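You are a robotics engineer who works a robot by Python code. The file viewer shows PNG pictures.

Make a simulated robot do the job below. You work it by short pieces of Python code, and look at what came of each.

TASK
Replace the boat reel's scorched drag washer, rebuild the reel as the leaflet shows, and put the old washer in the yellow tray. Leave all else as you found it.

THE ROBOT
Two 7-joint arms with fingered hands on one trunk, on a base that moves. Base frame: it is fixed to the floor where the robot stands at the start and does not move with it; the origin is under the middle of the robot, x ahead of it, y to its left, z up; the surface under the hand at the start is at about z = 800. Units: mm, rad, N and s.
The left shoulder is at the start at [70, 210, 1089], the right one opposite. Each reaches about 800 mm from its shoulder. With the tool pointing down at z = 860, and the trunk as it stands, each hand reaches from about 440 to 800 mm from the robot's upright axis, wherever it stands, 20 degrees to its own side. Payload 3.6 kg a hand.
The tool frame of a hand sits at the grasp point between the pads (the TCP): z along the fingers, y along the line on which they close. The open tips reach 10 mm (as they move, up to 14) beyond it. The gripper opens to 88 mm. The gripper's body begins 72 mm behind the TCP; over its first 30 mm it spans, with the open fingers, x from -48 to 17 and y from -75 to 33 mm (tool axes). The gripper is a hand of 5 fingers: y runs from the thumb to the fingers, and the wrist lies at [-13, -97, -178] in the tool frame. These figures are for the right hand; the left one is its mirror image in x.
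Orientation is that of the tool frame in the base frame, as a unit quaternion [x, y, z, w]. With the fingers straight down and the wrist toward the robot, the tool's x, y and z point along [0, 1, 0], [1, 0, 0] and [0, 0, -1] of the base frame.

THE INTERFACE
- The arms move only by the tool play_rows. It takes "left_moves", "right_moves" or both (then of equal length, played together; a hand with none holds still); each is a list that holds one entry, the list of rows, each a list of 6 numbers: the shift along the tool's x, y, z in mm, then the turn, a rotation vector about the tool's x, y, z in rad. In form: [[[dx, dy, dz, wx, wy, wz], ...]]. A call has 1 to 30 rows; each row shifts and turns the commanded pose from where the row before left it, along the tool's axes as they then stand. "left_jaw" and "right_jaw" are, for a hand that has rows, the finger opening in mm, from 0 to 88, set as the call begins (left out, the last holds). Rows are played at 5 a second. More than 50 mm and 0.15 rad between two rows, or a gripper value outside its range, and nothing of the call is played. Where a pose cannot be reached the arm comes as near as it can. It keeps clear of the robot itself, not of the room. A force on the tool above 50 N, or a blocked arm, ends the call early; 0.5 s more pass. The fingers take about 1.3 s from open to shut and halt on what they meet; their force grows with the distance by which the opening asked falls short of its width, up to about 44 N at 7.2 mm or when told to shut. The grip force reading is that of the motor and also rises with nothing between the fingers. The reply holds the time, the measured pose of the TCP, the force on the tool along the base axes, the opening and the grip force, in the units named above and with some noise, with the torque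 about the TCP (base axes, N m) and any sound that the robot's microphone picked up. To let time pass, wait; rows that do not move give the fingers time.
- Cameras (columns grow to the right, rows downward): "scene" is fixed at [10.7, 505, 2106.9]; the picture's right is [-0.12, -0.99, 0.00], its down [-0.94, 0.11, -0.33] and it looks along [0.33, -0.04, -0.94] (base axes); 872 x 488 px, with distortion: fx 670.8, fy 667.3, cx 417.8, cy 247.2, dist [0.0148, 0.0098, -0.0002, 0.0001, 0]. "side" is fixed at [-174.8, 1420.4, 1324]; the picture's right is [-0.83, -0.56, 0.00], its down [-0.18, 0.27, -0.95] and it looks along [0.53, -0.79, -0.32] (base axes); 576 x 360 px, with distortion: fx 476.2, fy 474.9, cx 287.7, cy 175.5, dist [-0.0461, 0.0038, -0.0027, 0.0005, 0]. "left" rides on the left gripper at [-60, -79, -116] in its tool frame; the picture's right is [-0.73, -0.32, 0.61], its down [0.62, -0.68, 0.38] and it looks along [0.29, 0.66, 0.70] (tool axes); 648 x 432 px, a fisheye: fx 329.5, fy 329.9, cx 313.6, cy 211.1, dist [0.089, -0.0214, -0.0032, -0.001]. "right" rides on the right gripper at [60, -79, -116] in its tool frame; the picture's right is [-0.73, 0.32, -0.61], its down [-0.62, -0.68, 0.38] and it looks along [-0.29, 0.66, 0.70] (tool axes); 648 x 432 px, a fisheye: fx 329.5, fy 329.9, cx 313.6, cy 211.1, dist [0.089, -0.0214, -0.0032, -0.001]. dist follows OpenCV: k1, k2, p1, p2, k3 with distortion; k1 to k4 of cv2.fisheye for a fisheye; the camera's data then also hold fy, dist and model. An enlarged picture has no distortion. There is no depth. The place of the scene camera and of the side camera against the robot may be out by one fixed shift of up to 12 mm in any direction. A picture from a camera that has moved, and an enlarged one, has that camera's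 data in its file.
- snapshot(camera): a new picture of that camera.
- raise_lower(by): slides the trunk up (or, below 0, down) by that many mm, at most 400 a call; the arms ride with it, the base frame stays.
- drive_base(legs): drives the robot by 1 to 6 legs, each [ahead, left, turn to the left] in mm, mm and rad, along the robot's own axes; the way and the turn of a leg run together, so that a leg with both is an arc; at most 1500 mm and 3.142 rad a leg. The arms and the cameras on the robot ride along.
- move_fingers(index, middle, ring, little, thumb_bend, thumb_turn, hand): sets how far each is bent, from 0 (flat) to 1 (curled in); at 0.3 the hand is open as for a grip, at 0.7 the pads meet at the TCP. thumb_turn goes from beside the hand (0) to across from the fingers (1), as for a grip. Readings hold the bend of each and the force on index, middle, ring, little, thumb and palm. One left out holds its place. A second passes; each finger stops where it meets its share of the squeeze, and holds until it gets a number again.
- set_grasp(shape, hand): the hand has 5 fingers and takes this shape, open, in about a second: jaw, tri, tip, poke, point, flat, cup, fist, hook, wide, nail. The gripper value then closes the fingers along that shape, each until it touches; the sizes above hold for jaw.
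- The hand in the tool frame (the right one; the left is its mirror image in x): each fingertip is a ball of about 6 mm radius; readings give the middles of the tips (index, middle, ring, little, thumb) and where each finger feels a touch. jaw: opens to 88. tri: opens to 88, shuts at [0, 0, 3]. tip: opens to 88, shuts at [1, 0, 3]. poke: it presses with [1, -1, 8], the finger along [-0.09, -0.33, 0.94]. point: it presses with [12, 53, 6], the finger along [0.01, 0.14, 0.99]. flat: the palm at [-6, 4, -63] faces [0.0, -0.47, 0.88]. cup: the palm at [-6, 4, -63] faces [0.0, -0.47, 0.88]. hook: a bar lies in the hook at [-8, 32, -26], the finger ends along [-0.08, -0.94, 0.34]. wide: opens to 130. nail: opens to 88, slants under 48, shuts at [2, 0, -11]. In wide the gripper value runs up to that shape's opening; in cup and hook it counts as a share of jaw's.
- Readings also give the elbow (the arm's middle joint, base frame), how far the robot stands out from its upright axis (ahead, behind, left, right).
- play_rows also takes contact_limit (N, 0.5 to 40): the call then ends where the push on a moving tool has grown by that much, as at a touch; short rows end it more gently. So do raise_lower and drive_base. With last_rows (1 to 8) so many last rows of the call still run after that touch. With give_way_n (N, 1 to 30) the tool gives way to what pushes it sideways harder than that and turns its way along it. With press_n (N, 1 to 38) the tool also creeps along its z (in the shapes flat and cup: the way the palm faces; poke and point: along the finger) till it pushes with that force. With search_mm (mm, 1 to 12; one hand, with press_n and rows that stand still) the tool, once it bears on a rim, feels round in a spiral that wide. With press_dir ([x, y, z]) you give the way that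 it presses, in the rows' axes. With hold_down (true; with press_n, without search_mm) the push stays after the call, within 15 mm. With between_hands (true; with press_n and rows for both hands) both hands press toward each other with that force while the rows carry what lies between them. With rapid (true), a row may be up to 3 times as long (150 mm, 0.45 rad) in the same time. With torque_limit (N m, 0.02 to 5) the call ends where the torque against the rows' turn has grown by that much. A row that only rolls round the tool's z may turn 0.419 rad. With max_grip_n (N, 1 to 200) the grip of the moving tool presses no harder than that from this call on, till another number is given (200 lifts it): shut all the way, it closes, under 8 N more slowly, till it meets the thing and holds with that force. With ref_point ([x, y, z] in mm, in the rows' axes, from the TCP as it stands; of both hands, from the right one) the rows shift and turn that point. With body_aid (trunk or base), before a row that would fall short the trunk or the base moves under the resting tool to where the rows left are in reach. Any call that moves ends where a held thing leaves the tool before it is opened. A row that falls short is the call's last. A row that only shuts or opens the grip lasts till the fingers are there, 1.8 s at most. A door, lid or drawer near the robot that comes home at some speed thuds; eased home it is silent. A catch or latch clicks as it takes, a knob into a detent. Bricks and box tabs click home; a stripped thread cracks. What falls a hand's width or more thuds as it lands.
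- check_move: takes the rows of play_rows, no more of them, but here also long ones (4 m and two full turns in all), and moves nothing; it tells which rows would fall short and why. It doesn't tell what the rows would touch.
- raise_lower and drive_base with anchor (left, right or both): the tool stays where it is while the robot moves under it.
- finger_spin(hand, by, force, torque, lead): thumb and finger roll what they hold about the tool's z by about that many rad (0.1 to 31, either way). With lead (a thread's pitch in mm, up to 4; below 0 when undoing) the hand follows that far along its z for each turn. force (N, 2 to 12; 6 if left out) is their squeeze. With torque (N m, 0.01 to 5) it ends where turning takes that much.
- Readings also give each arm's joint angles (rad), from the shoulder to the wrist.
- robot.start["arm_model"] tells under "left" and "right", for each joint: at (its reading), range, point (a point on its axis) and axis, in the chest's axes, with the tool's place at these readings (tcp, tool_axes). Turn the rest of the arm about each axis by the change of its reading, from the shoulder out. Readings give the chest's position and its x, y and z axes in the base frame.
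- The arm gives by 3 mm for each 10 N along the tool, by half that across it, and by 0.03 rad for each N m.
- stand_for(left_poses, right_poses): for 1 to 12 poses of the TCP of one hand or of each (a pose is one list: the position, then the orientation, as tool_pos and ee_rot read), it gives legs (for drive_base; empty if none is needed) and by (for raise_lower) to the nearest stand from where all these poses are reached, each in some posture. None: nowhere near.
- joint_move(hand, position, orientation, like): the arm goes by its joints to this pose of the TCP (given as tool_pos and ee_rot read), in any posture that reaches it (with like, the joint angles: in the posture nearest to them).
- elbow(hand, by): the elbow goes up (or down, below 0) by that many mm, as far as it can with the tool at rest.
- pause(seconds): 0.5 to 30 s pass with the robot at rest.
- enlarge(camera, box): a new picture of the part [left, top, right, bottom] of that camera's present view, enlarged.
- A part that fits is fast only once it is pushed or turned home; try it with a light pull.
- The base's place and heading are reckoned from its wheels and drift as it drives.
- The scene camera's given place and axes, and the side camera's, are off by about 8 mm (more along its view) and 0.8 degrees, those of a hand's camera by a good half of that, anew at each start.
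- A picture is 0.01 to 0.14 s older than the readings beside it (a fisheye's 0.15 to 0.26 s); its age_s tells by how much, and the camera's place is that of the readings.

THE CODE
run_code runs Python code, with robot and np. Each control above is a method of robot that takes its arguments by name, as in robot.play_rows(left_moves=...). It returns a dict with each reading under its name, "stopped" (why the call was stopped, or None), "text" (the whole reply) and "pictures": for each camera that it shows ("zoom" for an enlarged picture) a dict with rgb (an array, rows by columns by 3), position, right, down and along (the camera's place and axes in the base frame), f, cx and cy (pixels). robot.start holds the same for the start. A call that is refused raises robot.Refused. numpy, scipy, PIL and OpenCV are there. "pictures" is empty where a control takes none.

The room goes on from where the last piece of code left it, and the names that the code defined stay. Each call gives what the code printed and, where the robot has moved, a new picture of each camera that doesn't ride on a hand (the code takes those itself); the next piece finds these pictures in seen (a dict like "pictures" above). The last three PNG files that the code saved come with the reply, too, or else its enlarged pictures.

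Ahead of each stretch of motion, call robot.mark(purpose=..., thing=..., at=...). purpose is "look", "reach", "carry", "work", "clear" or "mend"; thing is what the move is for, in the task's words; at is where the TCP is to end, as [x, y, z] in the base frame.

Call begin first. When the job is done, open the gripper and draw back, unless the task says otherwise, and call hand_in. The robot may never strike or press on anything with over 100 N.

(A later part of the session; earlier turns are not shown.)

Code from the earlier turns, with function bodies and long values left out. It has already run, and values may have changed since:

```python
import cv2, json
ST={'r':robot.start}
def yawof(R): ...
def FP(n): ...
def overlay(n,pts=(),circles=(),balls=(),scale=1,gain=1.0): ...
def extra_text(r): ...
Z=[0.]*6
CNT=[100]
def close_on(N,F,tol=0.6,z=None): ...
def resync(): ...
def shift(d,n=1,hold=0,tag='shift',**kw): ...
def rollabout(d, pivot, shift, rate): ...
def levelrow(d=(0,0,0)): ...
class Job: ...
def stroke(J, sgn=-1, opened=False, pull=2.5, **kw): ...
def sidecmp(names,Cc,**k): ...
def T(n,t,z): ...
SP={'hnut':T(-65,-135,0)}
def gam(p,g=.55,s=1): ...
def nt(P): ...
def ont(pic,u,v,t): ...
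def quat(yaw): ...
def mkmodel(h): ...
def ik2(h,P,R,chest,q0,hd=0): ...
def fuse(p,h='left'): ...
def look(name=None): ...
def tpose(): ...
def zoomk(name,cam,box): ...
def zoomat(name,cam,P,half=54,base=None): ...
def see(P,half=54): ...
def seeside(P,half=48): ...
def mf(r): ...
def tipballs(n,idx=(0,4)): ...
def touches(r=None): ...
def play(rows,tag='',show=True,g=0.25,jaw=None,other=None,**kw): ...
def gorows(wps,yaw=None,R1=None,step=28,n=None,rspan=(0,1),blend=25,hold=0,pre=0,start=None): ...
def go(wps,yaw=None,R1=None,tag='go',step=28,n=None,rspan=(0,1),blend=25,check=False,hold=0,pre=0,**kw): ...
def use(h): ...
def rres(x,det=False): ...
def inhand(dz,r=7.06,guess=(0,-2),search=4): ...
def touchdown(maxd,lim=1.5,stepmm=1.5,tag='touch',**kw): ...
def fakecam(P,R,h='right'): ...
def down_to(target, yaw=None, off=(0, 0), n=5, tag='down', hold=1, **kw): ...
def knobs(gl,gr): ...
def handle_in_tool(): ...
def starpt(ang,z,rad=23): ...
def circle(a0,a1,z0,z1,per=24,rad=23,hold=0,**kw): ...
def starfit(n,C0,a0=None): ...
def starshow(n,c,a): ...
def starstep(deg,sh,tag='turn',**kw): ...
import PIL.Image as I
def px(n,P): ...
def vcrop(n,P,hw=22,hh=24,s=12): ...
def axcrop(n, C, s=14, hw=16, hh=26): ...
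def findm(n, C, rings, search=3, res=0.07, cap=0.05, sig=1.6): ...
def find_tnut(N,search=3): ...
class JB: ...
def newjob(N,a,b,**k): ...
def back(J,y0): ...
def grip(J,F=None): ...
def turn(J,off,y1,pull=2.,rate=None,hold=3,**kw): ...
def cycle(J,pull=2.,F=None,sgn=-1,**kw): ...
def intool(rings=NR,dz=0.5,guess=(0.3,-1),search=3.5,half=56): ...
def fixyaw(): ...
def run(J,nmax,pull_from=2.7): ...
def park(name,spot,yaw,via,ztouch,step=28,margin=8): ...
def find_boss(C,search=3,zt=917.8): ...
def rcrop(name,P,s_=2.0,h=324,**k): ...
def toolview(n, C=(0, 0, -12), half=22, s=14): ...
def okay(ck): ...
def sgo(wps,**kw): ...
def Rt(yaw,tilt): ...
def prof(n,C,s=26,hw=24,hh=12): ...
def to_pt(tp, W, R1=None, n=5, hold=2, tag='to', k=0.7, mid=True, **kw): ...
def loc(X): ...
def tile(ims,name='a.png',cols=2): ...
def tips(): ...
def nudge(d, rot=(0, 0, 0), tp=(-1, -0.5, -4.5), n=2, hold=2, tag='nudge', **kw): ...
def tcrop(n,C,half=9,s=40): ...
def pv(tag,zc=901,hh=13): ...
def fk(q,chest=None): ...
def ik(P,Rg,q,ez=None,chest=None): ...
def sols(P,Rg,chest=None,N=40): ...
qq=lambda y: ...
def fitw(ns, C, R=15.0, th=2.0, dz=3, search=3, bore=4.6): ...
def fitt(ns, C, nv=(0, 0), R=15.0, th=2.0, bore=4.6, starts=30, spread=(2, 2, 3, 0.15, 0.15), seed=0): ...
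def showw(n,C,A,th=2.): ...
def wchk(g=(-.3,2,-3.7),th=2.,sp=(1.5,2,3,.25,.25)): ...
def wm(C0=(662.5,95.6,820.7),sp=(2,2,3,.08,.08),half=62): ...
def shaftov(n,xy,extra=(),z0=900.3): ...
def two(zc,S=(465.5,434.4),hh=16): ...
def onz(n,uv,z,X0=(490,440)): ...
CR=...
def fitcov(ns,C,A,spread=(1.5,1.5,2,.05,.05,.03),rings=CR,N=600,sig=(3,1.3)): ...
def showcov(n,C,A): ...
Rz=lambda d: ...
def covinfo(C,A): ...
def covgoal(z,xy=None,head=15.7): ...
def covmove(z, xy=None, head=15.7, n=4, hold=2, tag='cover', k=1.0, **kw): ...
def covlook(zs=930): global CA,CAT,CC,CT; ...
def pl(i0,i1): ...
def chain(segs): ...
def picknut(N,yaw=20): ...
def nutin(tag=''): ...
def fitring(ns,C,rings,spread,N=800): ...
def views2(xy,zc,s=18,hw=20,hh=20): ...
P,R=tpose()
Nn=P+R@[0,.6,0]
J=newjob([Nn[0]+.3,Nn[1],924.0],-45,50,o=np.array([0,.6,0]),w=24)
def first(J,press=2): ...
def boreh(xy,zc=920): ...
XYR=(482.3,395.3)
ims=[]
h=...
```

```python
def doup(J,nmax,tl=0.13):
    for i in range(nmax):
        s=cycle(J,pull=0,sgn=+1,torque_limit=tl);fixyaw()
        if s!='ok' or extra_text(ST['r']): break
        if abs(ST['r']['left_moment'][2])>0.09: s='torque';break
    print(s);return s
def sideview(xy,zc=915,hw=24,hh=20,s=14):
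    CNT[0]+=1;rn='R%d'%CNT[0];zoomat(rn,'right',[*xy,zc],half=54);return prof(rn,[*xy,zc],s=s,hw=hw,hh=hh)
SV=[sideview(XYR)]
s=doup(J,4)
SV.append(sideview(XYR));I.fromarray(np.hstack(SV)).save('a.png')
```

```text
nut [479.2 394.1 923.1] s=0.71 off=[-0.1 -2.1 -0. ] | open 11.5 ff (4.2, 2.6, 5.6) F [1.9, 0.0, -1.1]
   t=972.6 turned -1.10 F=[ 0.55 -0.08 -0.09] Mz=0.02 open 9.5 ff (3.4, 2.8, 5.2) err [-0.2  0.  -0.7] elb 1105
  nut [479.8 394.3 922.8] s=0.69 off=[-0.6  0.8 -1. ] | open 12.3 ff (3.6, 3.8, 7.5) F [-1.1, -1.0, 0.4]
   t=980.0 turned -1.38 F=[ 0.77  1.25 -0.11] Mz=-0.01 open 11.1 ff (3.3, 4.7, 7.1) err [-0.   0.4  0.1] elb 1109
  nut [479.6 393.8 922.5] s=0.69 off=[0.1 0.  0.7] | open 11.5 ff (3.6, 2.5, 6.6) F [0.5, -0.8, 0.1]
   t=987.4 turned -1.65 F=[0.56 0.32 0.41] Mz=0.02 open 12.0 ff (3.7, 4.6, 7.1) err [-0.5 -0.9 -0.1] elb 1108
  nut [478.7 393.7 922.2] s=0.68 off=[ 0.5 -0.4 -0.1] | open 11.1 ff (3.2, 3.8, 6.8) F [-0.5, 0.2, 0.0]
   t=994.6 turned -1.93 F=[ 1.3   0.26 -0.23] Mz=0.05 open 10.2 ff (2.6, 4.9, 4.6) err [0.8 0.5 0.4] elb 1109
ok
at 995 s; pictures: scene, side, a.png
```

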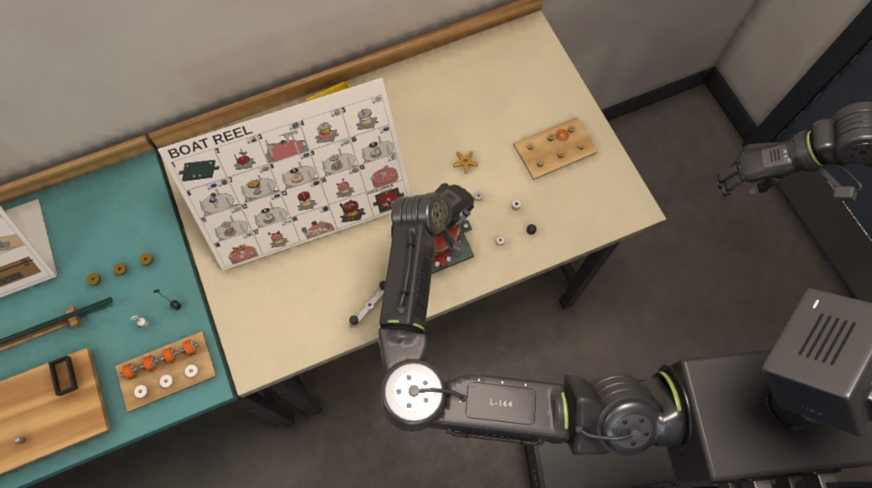

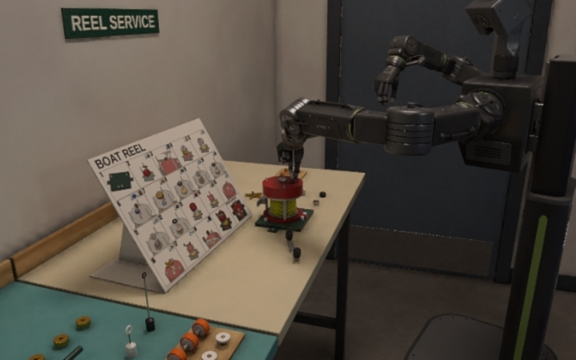

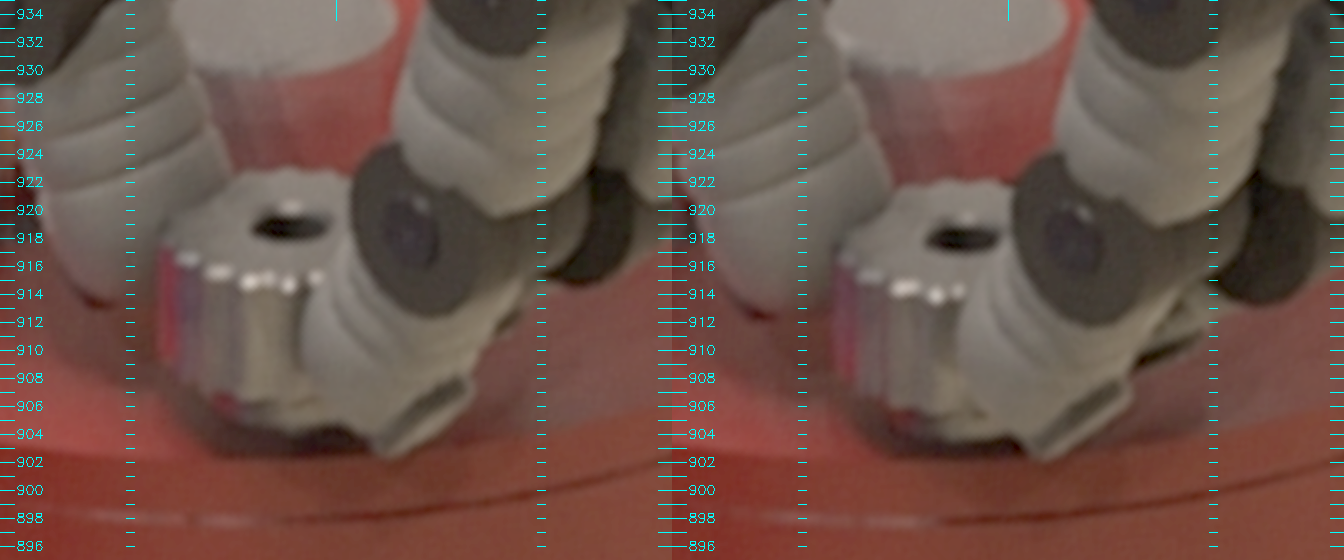

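```python
J.pitch=0.8
s=doup(J,8)
SV=SV[-1:]+[sideview(XYR)];I.fromarray(np.hstack(SV)).save('a.png');print(extra_text(ST['r']),ST['r']['stopped'],np.degrees(yawof(tpose()[1])))
```

```text
nut [479.8 393.5 921.9] s=0.64 off=[-0.5 -0.2 -0.3] | open 10.8 ff (3.5, 1.9, 4.7) F [0.0, 0.9, 0.4]
   t=1001.8 turned -2.21 F=[ 1.23 -0.08  0.79] Mz=0.02 open 9.2 ff (4.8, 4.3, 7.1) err [-0.5  0.1  1. ] elb 1105
  nut [478.7 394.  921.7] s=0.69 off=[0.4 1.2 2. ] | open 10.0 ff (4.0, 2.9, 7.4) F [-1.1, -0.1, 0.1]
   t=1009.1 turned -2.49 F=[ 2.11  0.17 -0.04] Mz=0.03 open 10.2 ff (5.9, 5.4, 7.2) err [1.1 0.6 0.9] elb 1104
  nut [479.8 395.8 921.5] s=0.69 off=[-0.4  1.   0.9] | open 10.2 ff (4.5, 1.7, 4.9) F [1.0, 0.6, 0.3]
   t=1016.1 turned -2.76 F=[ 1.55 -2.08 -0.46] Mz=0.01 open 9.8 ff (6.4, 5.0, 5.7) err [0.5 0.2 0.7] elb 1102
  nut [478.7 395.1 921.3] s=0.68 off=[ 0.9 -1.1  0.9] | open 11.4 ff (2.7, 1.7, 5.5) F [0.3, -1.6, -0.6]
   t=1022.0 turned -3.04 F=[ 3.24 -0.32 -0.35] Mz=0.03 open 11.2 ff (4.1, 5.9, 5.5) err [0.3 0.4 0.4] elb 1104
  nut [479.6 394.6 921.1] s=0.66 off=[-1.3 -0.2 -0. ] | open 14.2 ff (2.8, 2.9, 5.7) F [0.4, -0.7, 0.0]
   t=1029.2 turned -3.32 F=[ 0.82  0.42 -0.15] Mz=0.04 open 12.8 ff (3.5, 5.4, 6.5) err [-0.4  0.1  0.7] elb 1102
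  nut [479.6 393.6 920.8] s=0.68 off=[-0.4 -0.6 -0.7] | open 11.4 ff (4.2, 4.1, 7.7) F [0.9, -0.9, -0.7]
   t=1036.9 turned -3.60 F=[ 0.94  1.84 -0.19] Mz=0.1 open 9.7 ff (3.5, 6.3, 8.2) err [-0.8  0.7  0.2] elb 1104
torque
[] None -44.791408234818725
at 1037 s; pictures: scene, side, a.png
```

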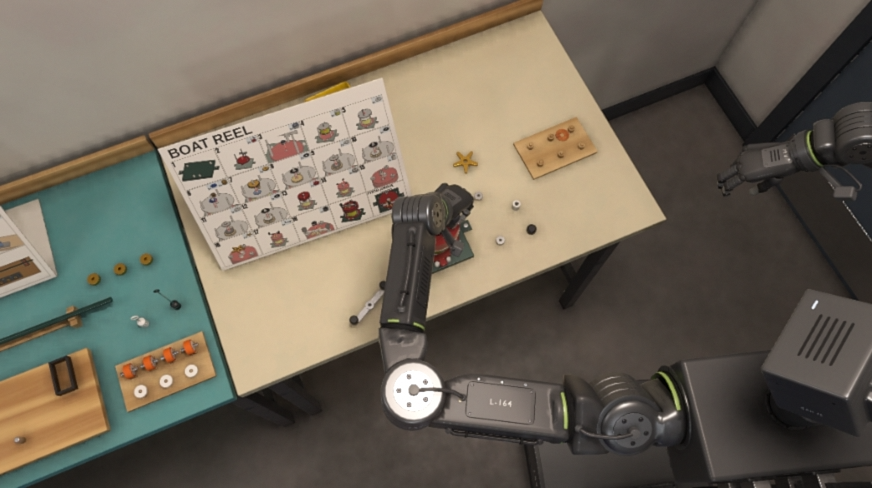

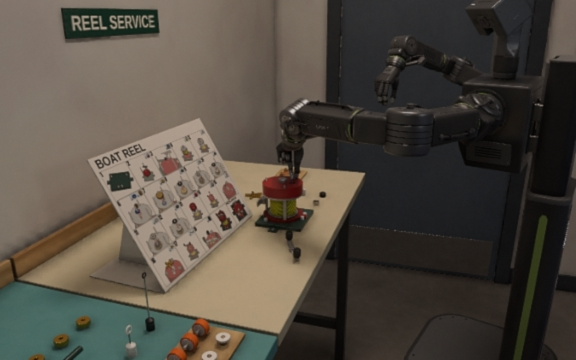

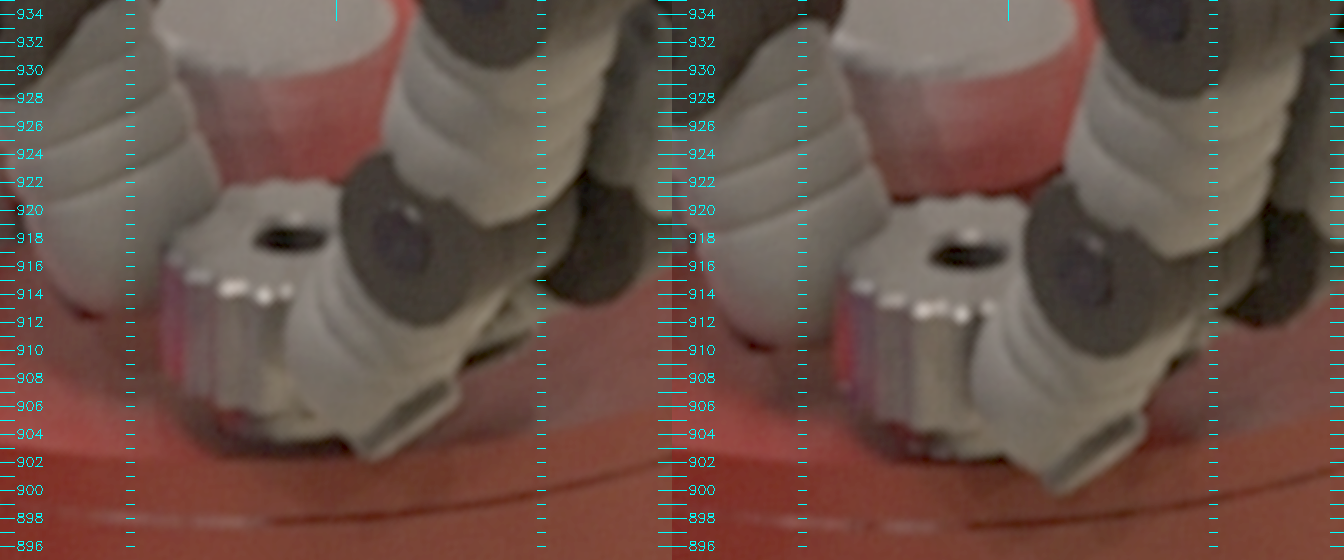

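```python
def snug(J,y0=30,y1=-35,F=14,tl=0.2):
    r=back(J,y0);off=grip(J,F)
    if off is None: return None
    r=turn(J,off,y1,pull=0,rate=0.09,hold=2,torque_limit=tl);fixyaw()
    print('end yaw',round(np.degrees(yawof(tpose()[1])),1),r['left_moment'],r['stopped'],extra_text(r));return r
r=snug(J)
SV=SV[-1:]+[sideview(XYR)];I.fromarray(np.hstack(SV)).save('a.png')
```

```text
nut [480.3 394.  920.6] s=0.63 off=[0.6 0.3 0.6] | open 10.7 ff (6.0, 6.0, 11.8) F [0.4, -1.9, 0.5]
   t=1044.9 turned -3.78 F=[-1.27 -4.15 -0.38] Mz=0.03 open 10.8 ff (1.6, 12.0, 12.9) err [-0.5 -1.3  2.3] elb 1092
end yaw -34.9 [0.01, -0.05, 0.03] None []
at 1045 s; pictures: scene, side, a.png
```

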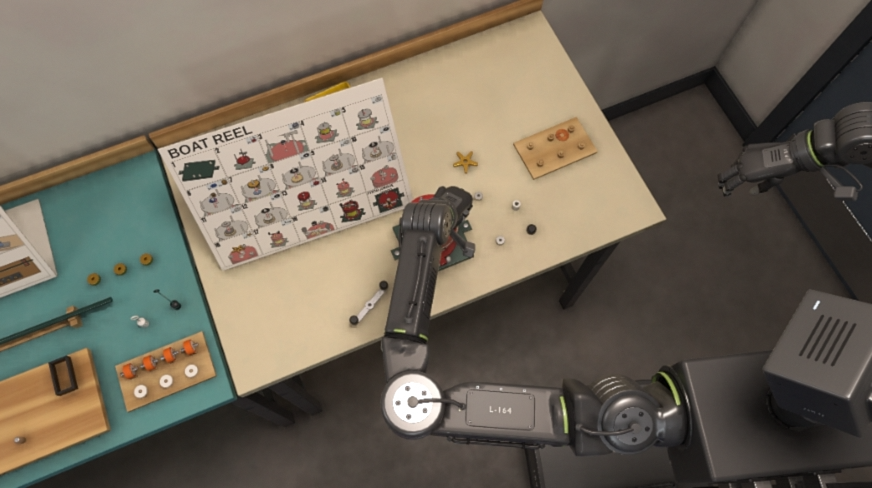

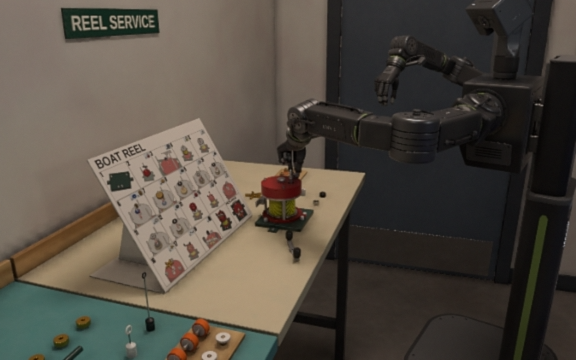

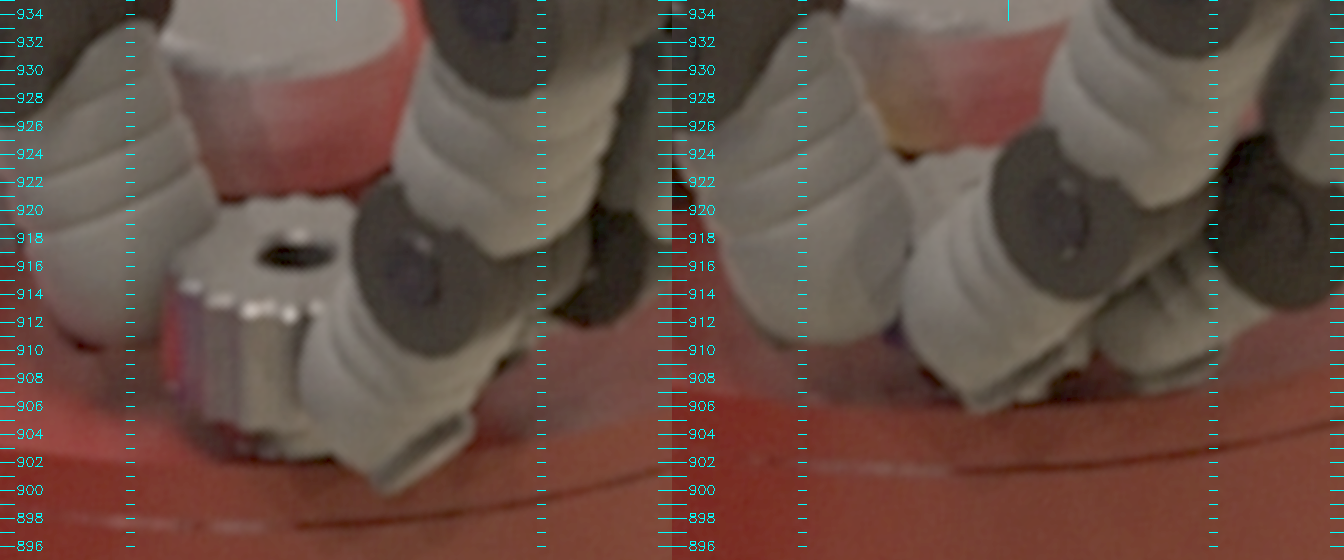

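```python
CNT[0]+=1;rn='R%d'%CNT[0];zoomat(rn,'right',[490,442,870],half=54)
P,R=tpose();n=see(P,half=70)
tile([gam(FP(n)),gam(FP(rn))],'a.png',cols=2)
N,s,_=find_tnut([480.3,396,921.5],search=6);print(N,s,loc(N),ST['r']['left_fingertips'],ST['r']['left_touch'],P)
```

```text
[483.91 397.86 921.5 ] 0.36 [7.35 1.66 0.74] [[-6.6, 6.0, 0.9], [6.3, 13.7, 4.7], [21.9, -3.9, -54.9], [31.0, -3.6, -59.3], [-1.2, -9.0, 2.5]] [[-3.6, 4.4, 1.1], [4.9, 10.6, 4.1], None, None, [0.5, -6.5, 1.7]] [478.34 392.78 922.24]
at 1045 s; pictures: a.png
```

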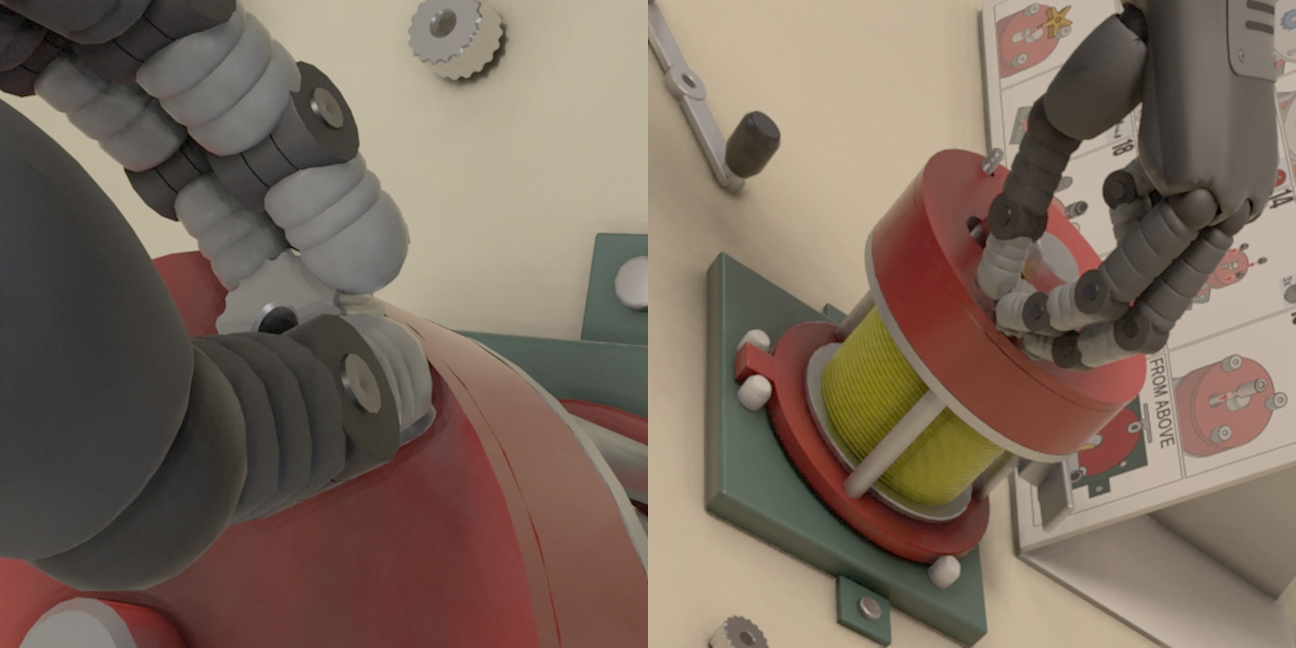

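```python
robot.mark(purpose='mend',thing='thumb nut',at=[479,393,922])
r=play([Z,Z,Z],tag='open',jaw=24,g=0);resync()
CNT[0]+=1;rn='R%d'%CNT[0];zoomat(rn,'right',[490,442,870],half=54)
N,s,n=find_tnut([480.3,394.5,920.5],search=5);print(N,s,loc(N))
tile([gam(overlay(n,circles=[(N,3.42),(N,8.85)])),gam(FP(rn))],'a.png',cols=2)
SV=SV[:1]+[sideview(XYR)];I.fromarray(np.hstack(SV)).save('b.png')
```

```text
[open] t=1047.2 P=[478.32 393.24 921.64] err=[-0.54 -0.8   1.72] yaw=-34.9 tilt=[ 0. -2.] F=[-0.47 -1.19 -0.5 ] Mz=0.02 open=24.6 ff=[0.0, 0.0, 0.1, 0.0, 0.0] elb=1092 
[483.87 394.92 920.5 ] 0.64 [4.56 3.59 1.14]
at 1047 s; pictures: scene, side, a.png, b.png
```

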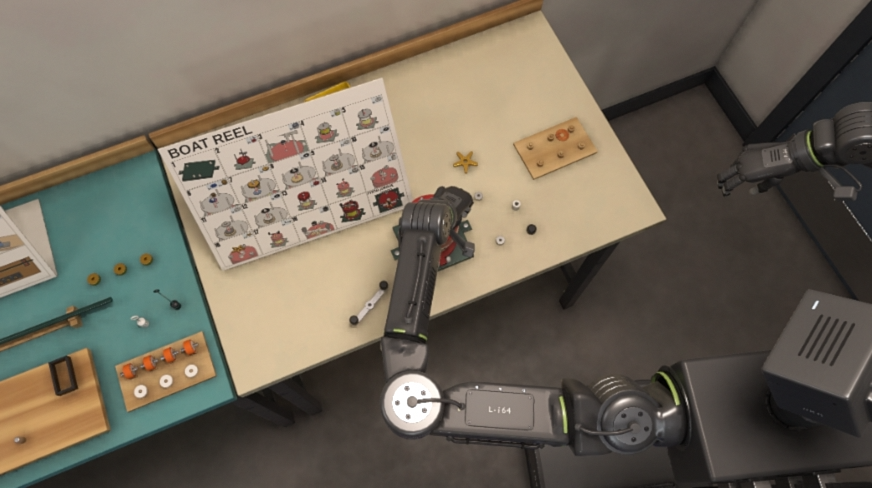

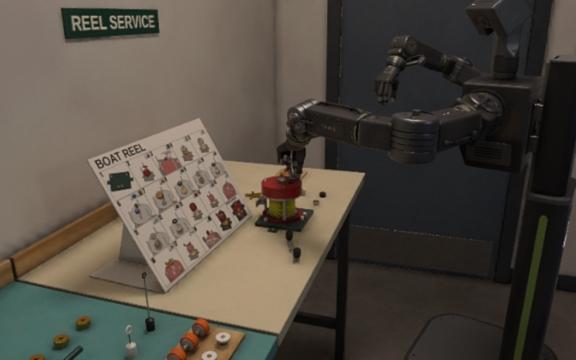

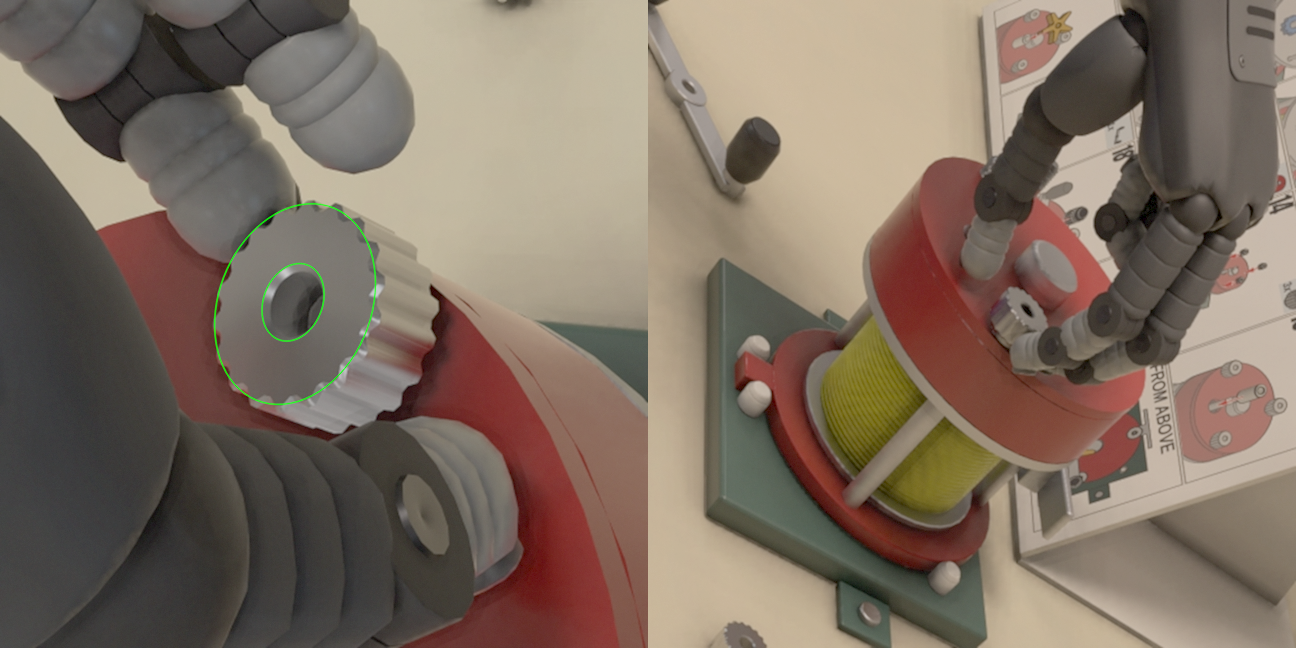

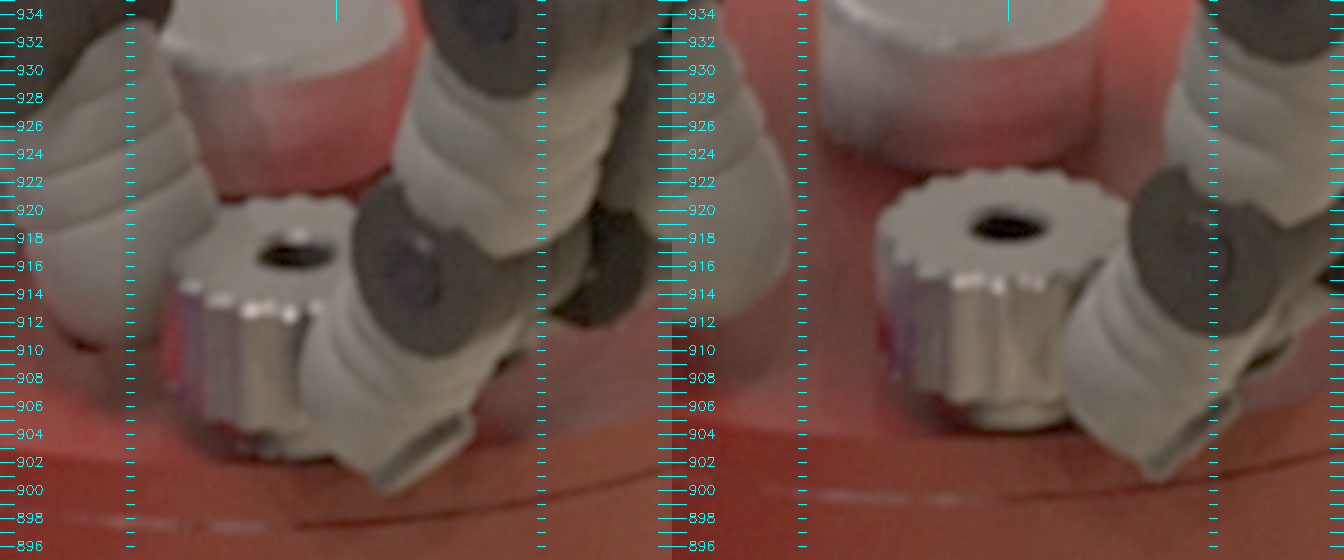

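```python
robot.mark(purpose='clear',thing='thumb nut',at=[484,385,950])
r=sgo([[479,393,935],[484,385,952]],yaw=-30,step=18,hold=2,blend=8,jaw=24)
n=see([488,440,910],half=120)
CC,CA,s=fitcov([n],np.array([491.5,441.8,908.6]),Rz(16),spread=(3,3,2,.04,.04,.04),N=2500,rings=CR[:3]);print(s);covinfo(CC,CA)
CNT[0]+=1;rn='R%d'%CNT[0];zoomat(rn,'right',[490,442,870],half=54)
tile([showcov(n,CC,CA),gam(FP(rn))],'a.png',cols=2)
```

```text
[go] t=1048.4 P=[484.3  386.33 952.04] err=[0.3  1.33 0.04] yaw=-30.1 tilt=[-3.  3.] F=[-0.09  0.11  0.18] Mz=-0.04 open=24.6 ff=[0.1, 0.0, 0.0, 0.1, 0.0] elb=1106 
0.47
cover [492.9 442.5 910.5] axis 16.9 normal deg [-0.7 -0.2] in tool [ 52.8 -20.6  41.7]
at 1048 s; pictures: scene, side, a.png
```

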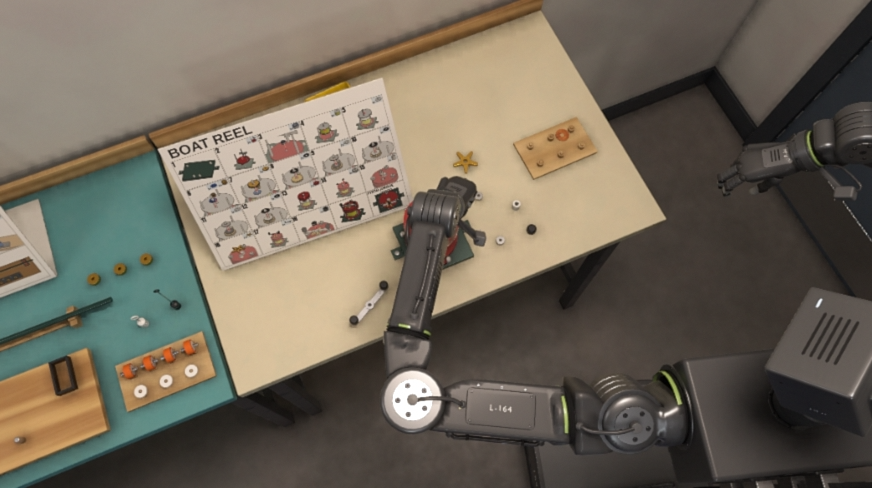

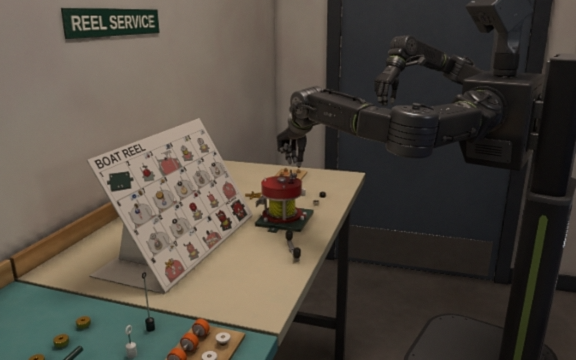

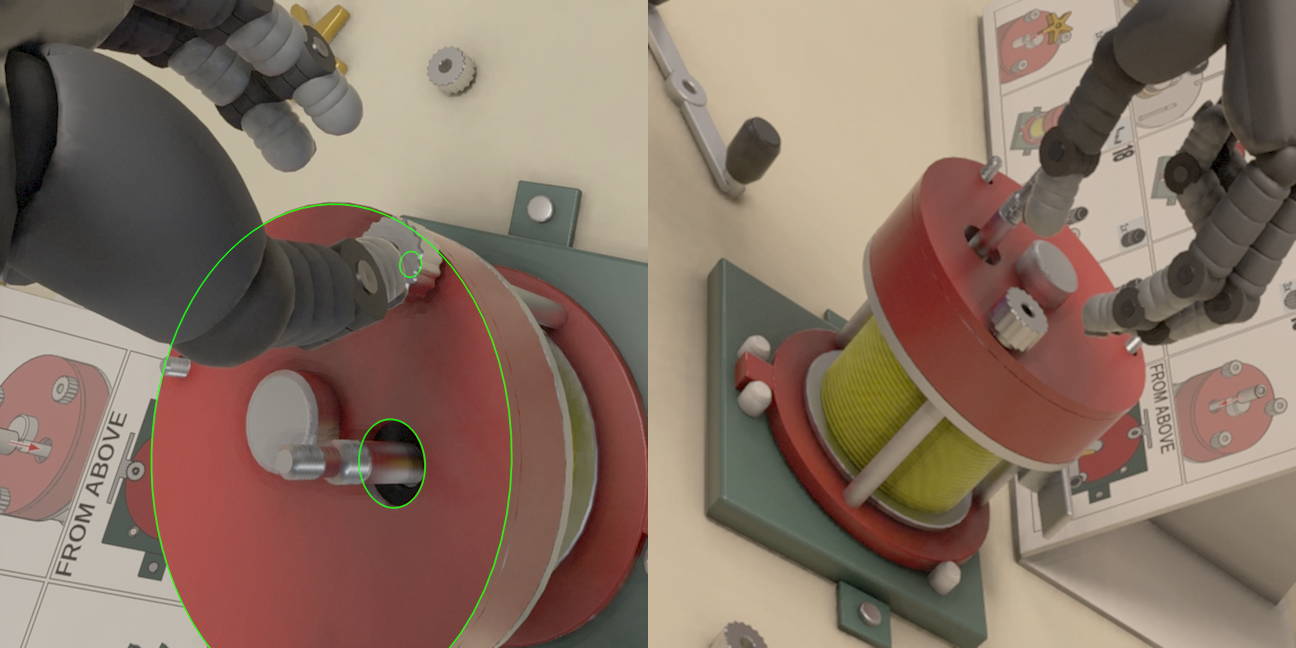

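```python
p=SP['nutF'];robot.mark(purpose='reach',thing='thumb nut',at=[573.7,331.5,813.5])
r=sgo([[540,345,935],[570,332,880],[*p[:2],836]],yaw=15,step=24,hold=2,jaw=26,max_grip_n=20,rspan=(0,.9))
N,s,n=find_tnut([*p[:2],813.3],search=5);print(N,s,loc(N),r['left_joint angles'])
ok=s>.45 and picknut(N,yaw=15)
XYF=(537.6,456.0)
for y1,y0 in ((70,-50),(75,-70),(65,-80),(60,-85)):
    print(y1,y0,chain([([573,333,835],15),([565,350,915],30),([*XYF,940],y1),([*XYF,922],y1),([*XYF,922],y0),([*XYF,922],y1)])[:130])
```

```text
[go] t=1051.1 P=[574.22 331.45 835.98] err=[ 0.52 -0.39 -0.02] yaw=14.9 tilt=[-2. -1.] F=[0.32 0.07 0.2 ] Mz=-0.01 open=26.6 ff=[0.0, 0.0, 0.1, 0.0, 0.0] elb=1114 
[572.75 330.41 813.3 ] 0.52 [-0.62 -1.63 22.68] [1.796, 1.059, -2.122, 1.759, 0.955, -0.897, 1.269]
[down] t=1052.4 P=[571.85 331.46 813.21] err=[-0.05  1.   -0.4 ] yaw=14.8 tilt=[-0. -2.] F=[ 0.17  0.1  -0.46] Mz=0.03 open=26.6 ff=[0.0, 0.0, 0.0, 0.0, 0.1] elb=1106 
nut [572.5  331.32 813.3 ] 0.57 [-0.3 -0.  -0.2]
[close] t=1054.1 P=[571.83 331.63 813.01] err=[-0.05  0.92 -0.5 ] yaw=14.8 tilt=[-1. -1.] F=[-0.02 -0.03  0.04] Mz=0.01 open=11.5 ff=[3.6, 2.9, 0.0, 0.0, 5.8] elb=1106 
70 -50 every row is in reach
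75 -70 every row is in reach
65 -80 left hand would fall short: row 10 (row 10: joint 3, 5, 6 at its end (1 is at the shoulder); short by 0.0 mm and 0.052 rad; anothe
60 -85 left hand would fall short: row 9 (row 9: joint 3, 5, 6 at its end (1 is at the shoulder); short by 1.0 mm and 0.122 rad; another
at 1054 s; pictures: scene, side, 2007_zoom.png, 2010_zoom.png
```

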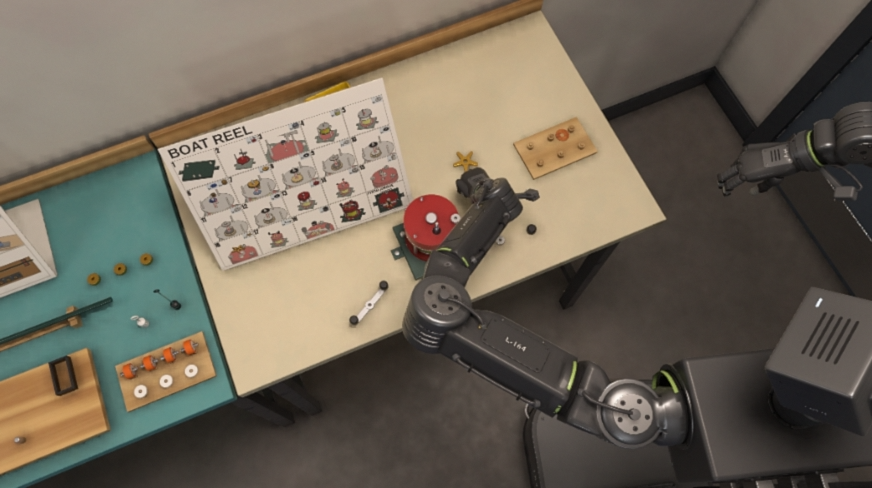

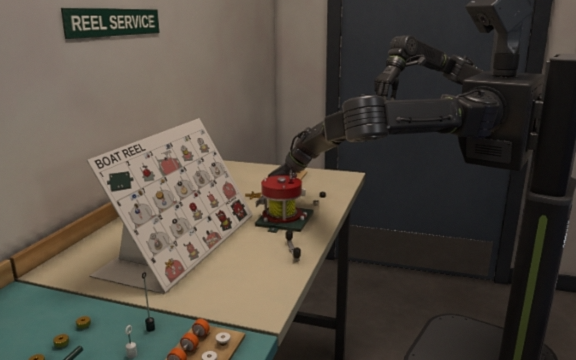

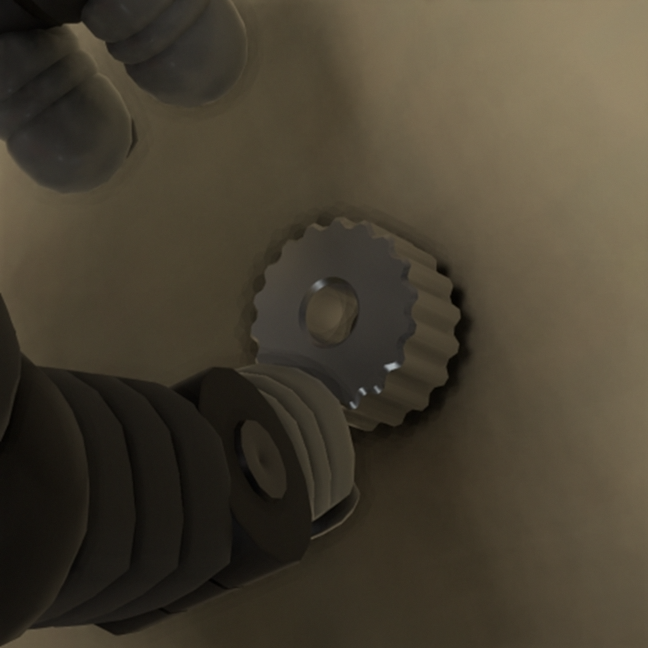

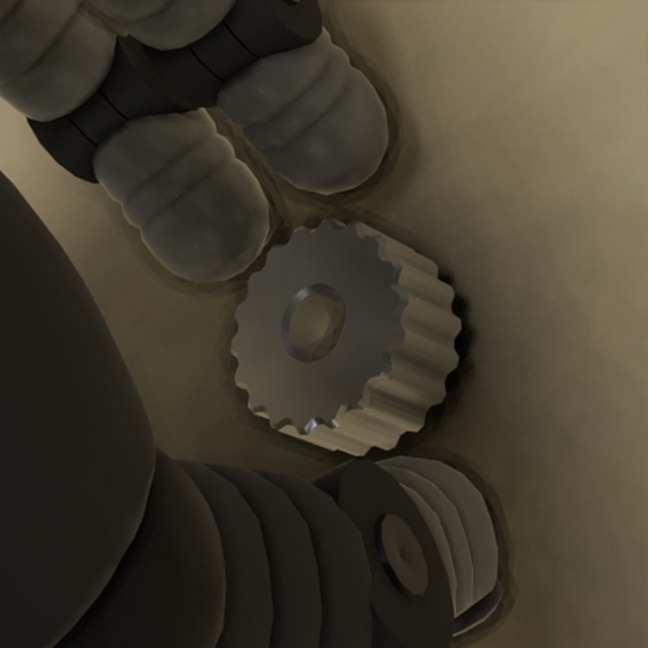

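```python
robot.mark(purpose='carry',thing='thumb nut',at=[*XYF,924])
r=sgo([[572,332.5,840],[565,360,915],[541,445,944],[XYF[0]-.2,XYF[1]-.6,937]],yaw=72,step=20,hold=2,rspan=(0.15,1),blend=15)
def dirs(ns,X):
    for k in ns:
        d=np.array(X)-FP(k)['position'];h=np.linalg.norm(d[:2]);print(k,'d',np.round(d[:2]/h,2),'e',np.round([d[1]/h,-d[0]/h],2),'tan',round(-d[2]/h,2))
n2,rn=views2(XYF,925);dirs([rn,n2],[*XYF,925])
```

```text
[go] t=1057.6 P=[537.62 456.5  936.17] err=[ 0.22  1.1  -0.83] yaw=72.1 tilt=[-4.  1.] F=[ 0.02  0.16 -0.76] Mz=-0.03 open=8.3 ff=[4.1, 4.4, 0.0, 0.0, 7.4] elb=1183 
R478 d [0.3  0.95] e [ 0.95 -0.3 ] tan 0.38
L479 d [-0.33  0.94] e [0.94 0.33] tan 1.28
at 1058 s; pictures: scene, side, b.png
```

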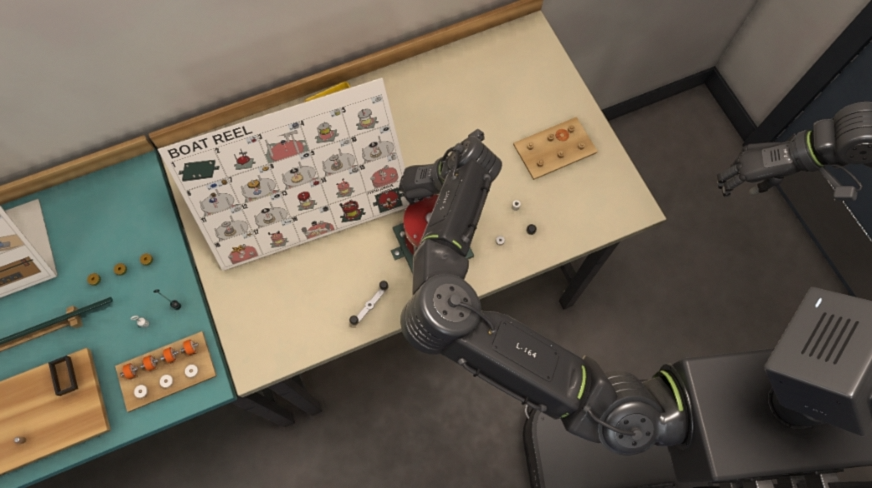

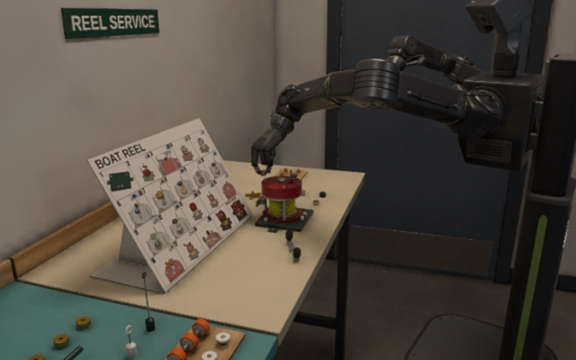

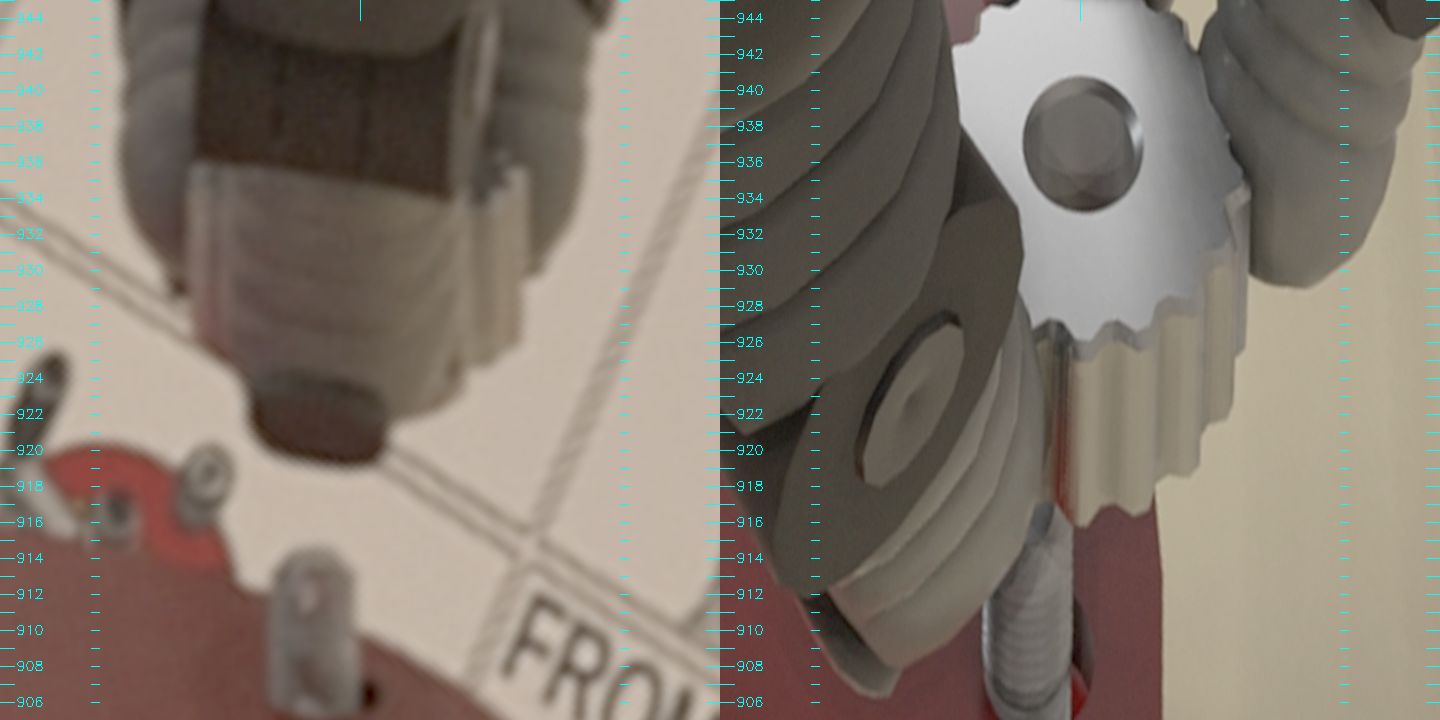

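```python
r=shift([-2.9,-1.0,-6],n=3,hold=2)
XYF=(534.8,455.3)
n2,rn=views2(XYF,920)
```

```text
[shift] t=1058.7 P=[534.26 455.46 931.67] err=[-0.3   0.78  0.88] yaw=72.2 tilt=[-4.  5.] F=[-0.03 -0.16 -0.21] Mz=0.0 open=8.3 ff=[4.0, 4.4, 0.0, 0.0, 7.3] elb=1180
at 1059 s; pictures: scene, side, b.png
```

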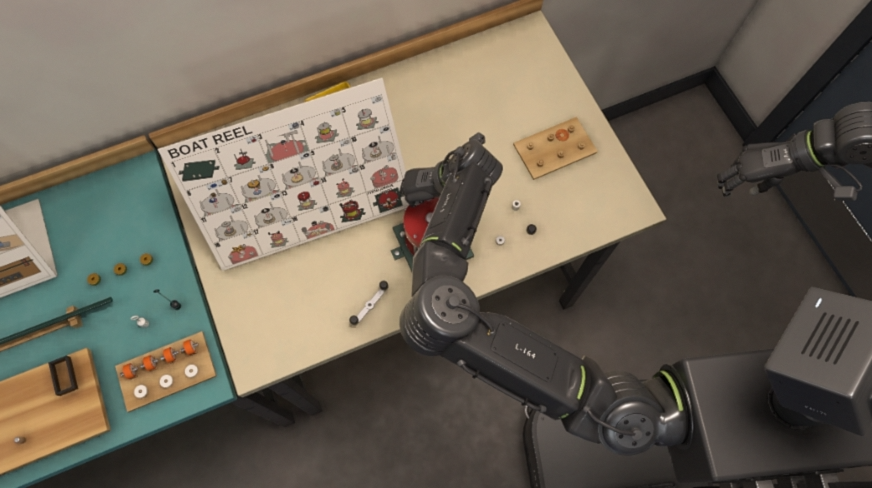

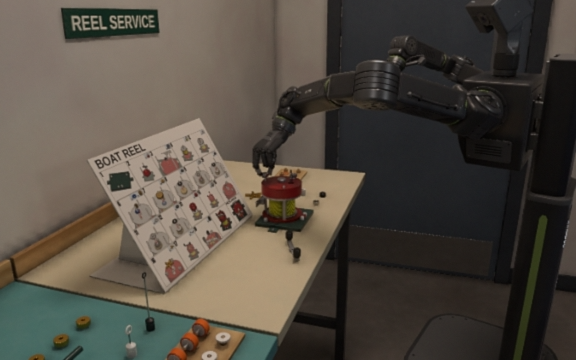

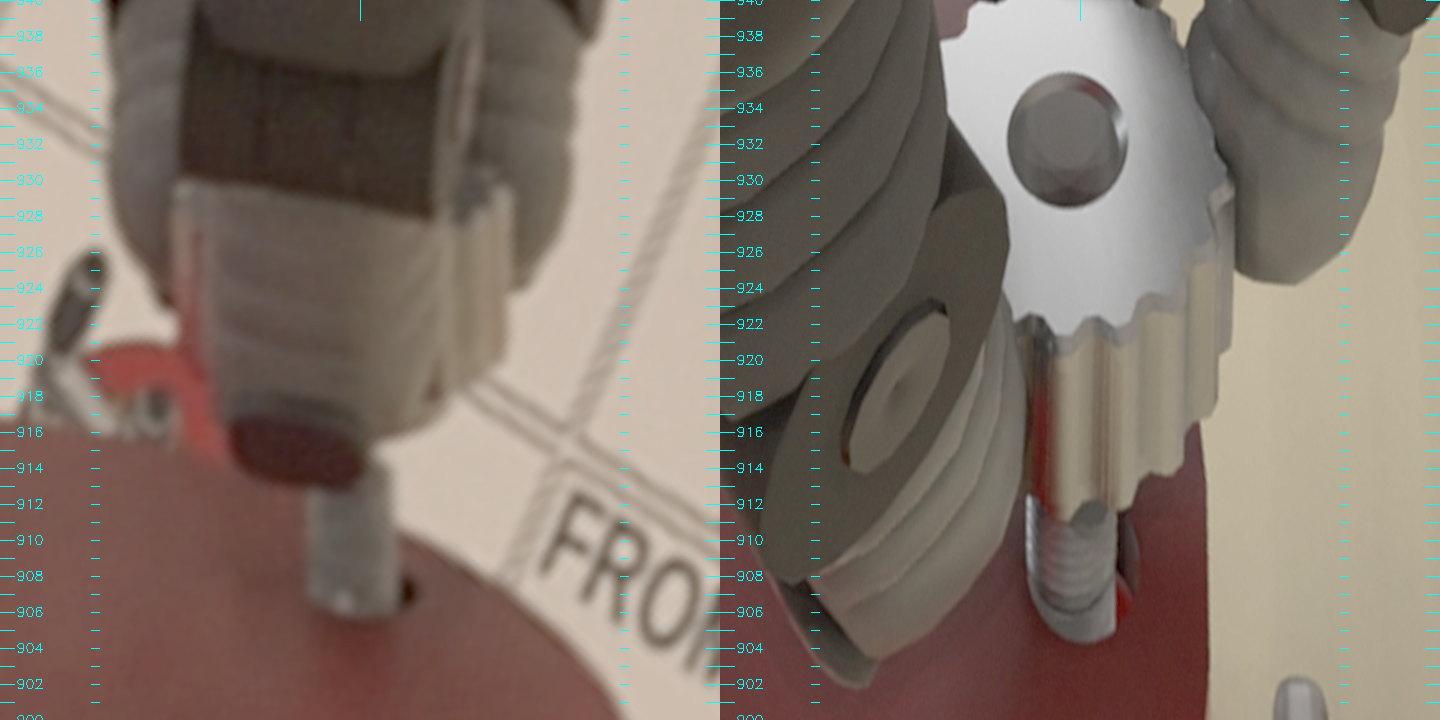

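```python
r=shift([0.3,-0.3,-3],n=2)
r=shift([0,0,-7],n=6,tag='touch',contact_limit=1.2)
P,R=tpose()
if P[2]<925.5:
    robot.mark(purpose='work',thing='thumb nut',at=[float(P[0]),float(P[1]),921.0])
    Nn=P+R@[0,.6,0];J=newjob([Nn[0],Nn[1],923.5],-65,72,o=np.array([0,.6,0]),w=24,pitch=0.8)
    r=first(J)
n2,rn=views2(XYF,918)
```

```text
[shift] t=1059.6 P=[533.84 454.51 928.05] err=[-0.94 -0.06  0.03] yaw=72.2 tilt=[-3.  4.] F=[0.2 0.3 0.5] Mz=-0.01 open=8.4 ff=[4.5, 4.7, 0.0, 0.0, 7.6] elb=1180 
[touch] t=1061.2 P=[534.26 455.4  922.9 ] err=[-0.28  0.85  1.88] yaw=72.2 tilt=[-3.  4.] F=[ 0.5  0.4 -0.4] Mz=-0.01 open=9.3 ff=[5.0, 4.8, 0.0, 0.0, 7.6] elb=1184 ["stopped in row 5 (left hand): the force on the tool changed by as much as was asked; the commanded pose now lies on the row's line, as far along as the tool got"]
[start] t=1063.9 P=[535.3  455.61 921.23] err=[ 1.11 -0.91 -1.67] yaw=-64.9 tilt=[3. 2.] F=[ 0.33 -1.57  2.38] Mz=0.04 open=10.8 ff=[4.7, 5.4, 0.1, 0.1, 7.5] elb=1123 
turned -0.38083521935069375 [1.874, 1.145, -2.049, 1.037, 2.417, -1.306, -1.403]
at 1064 s; pictures: scene, side, b.png
```

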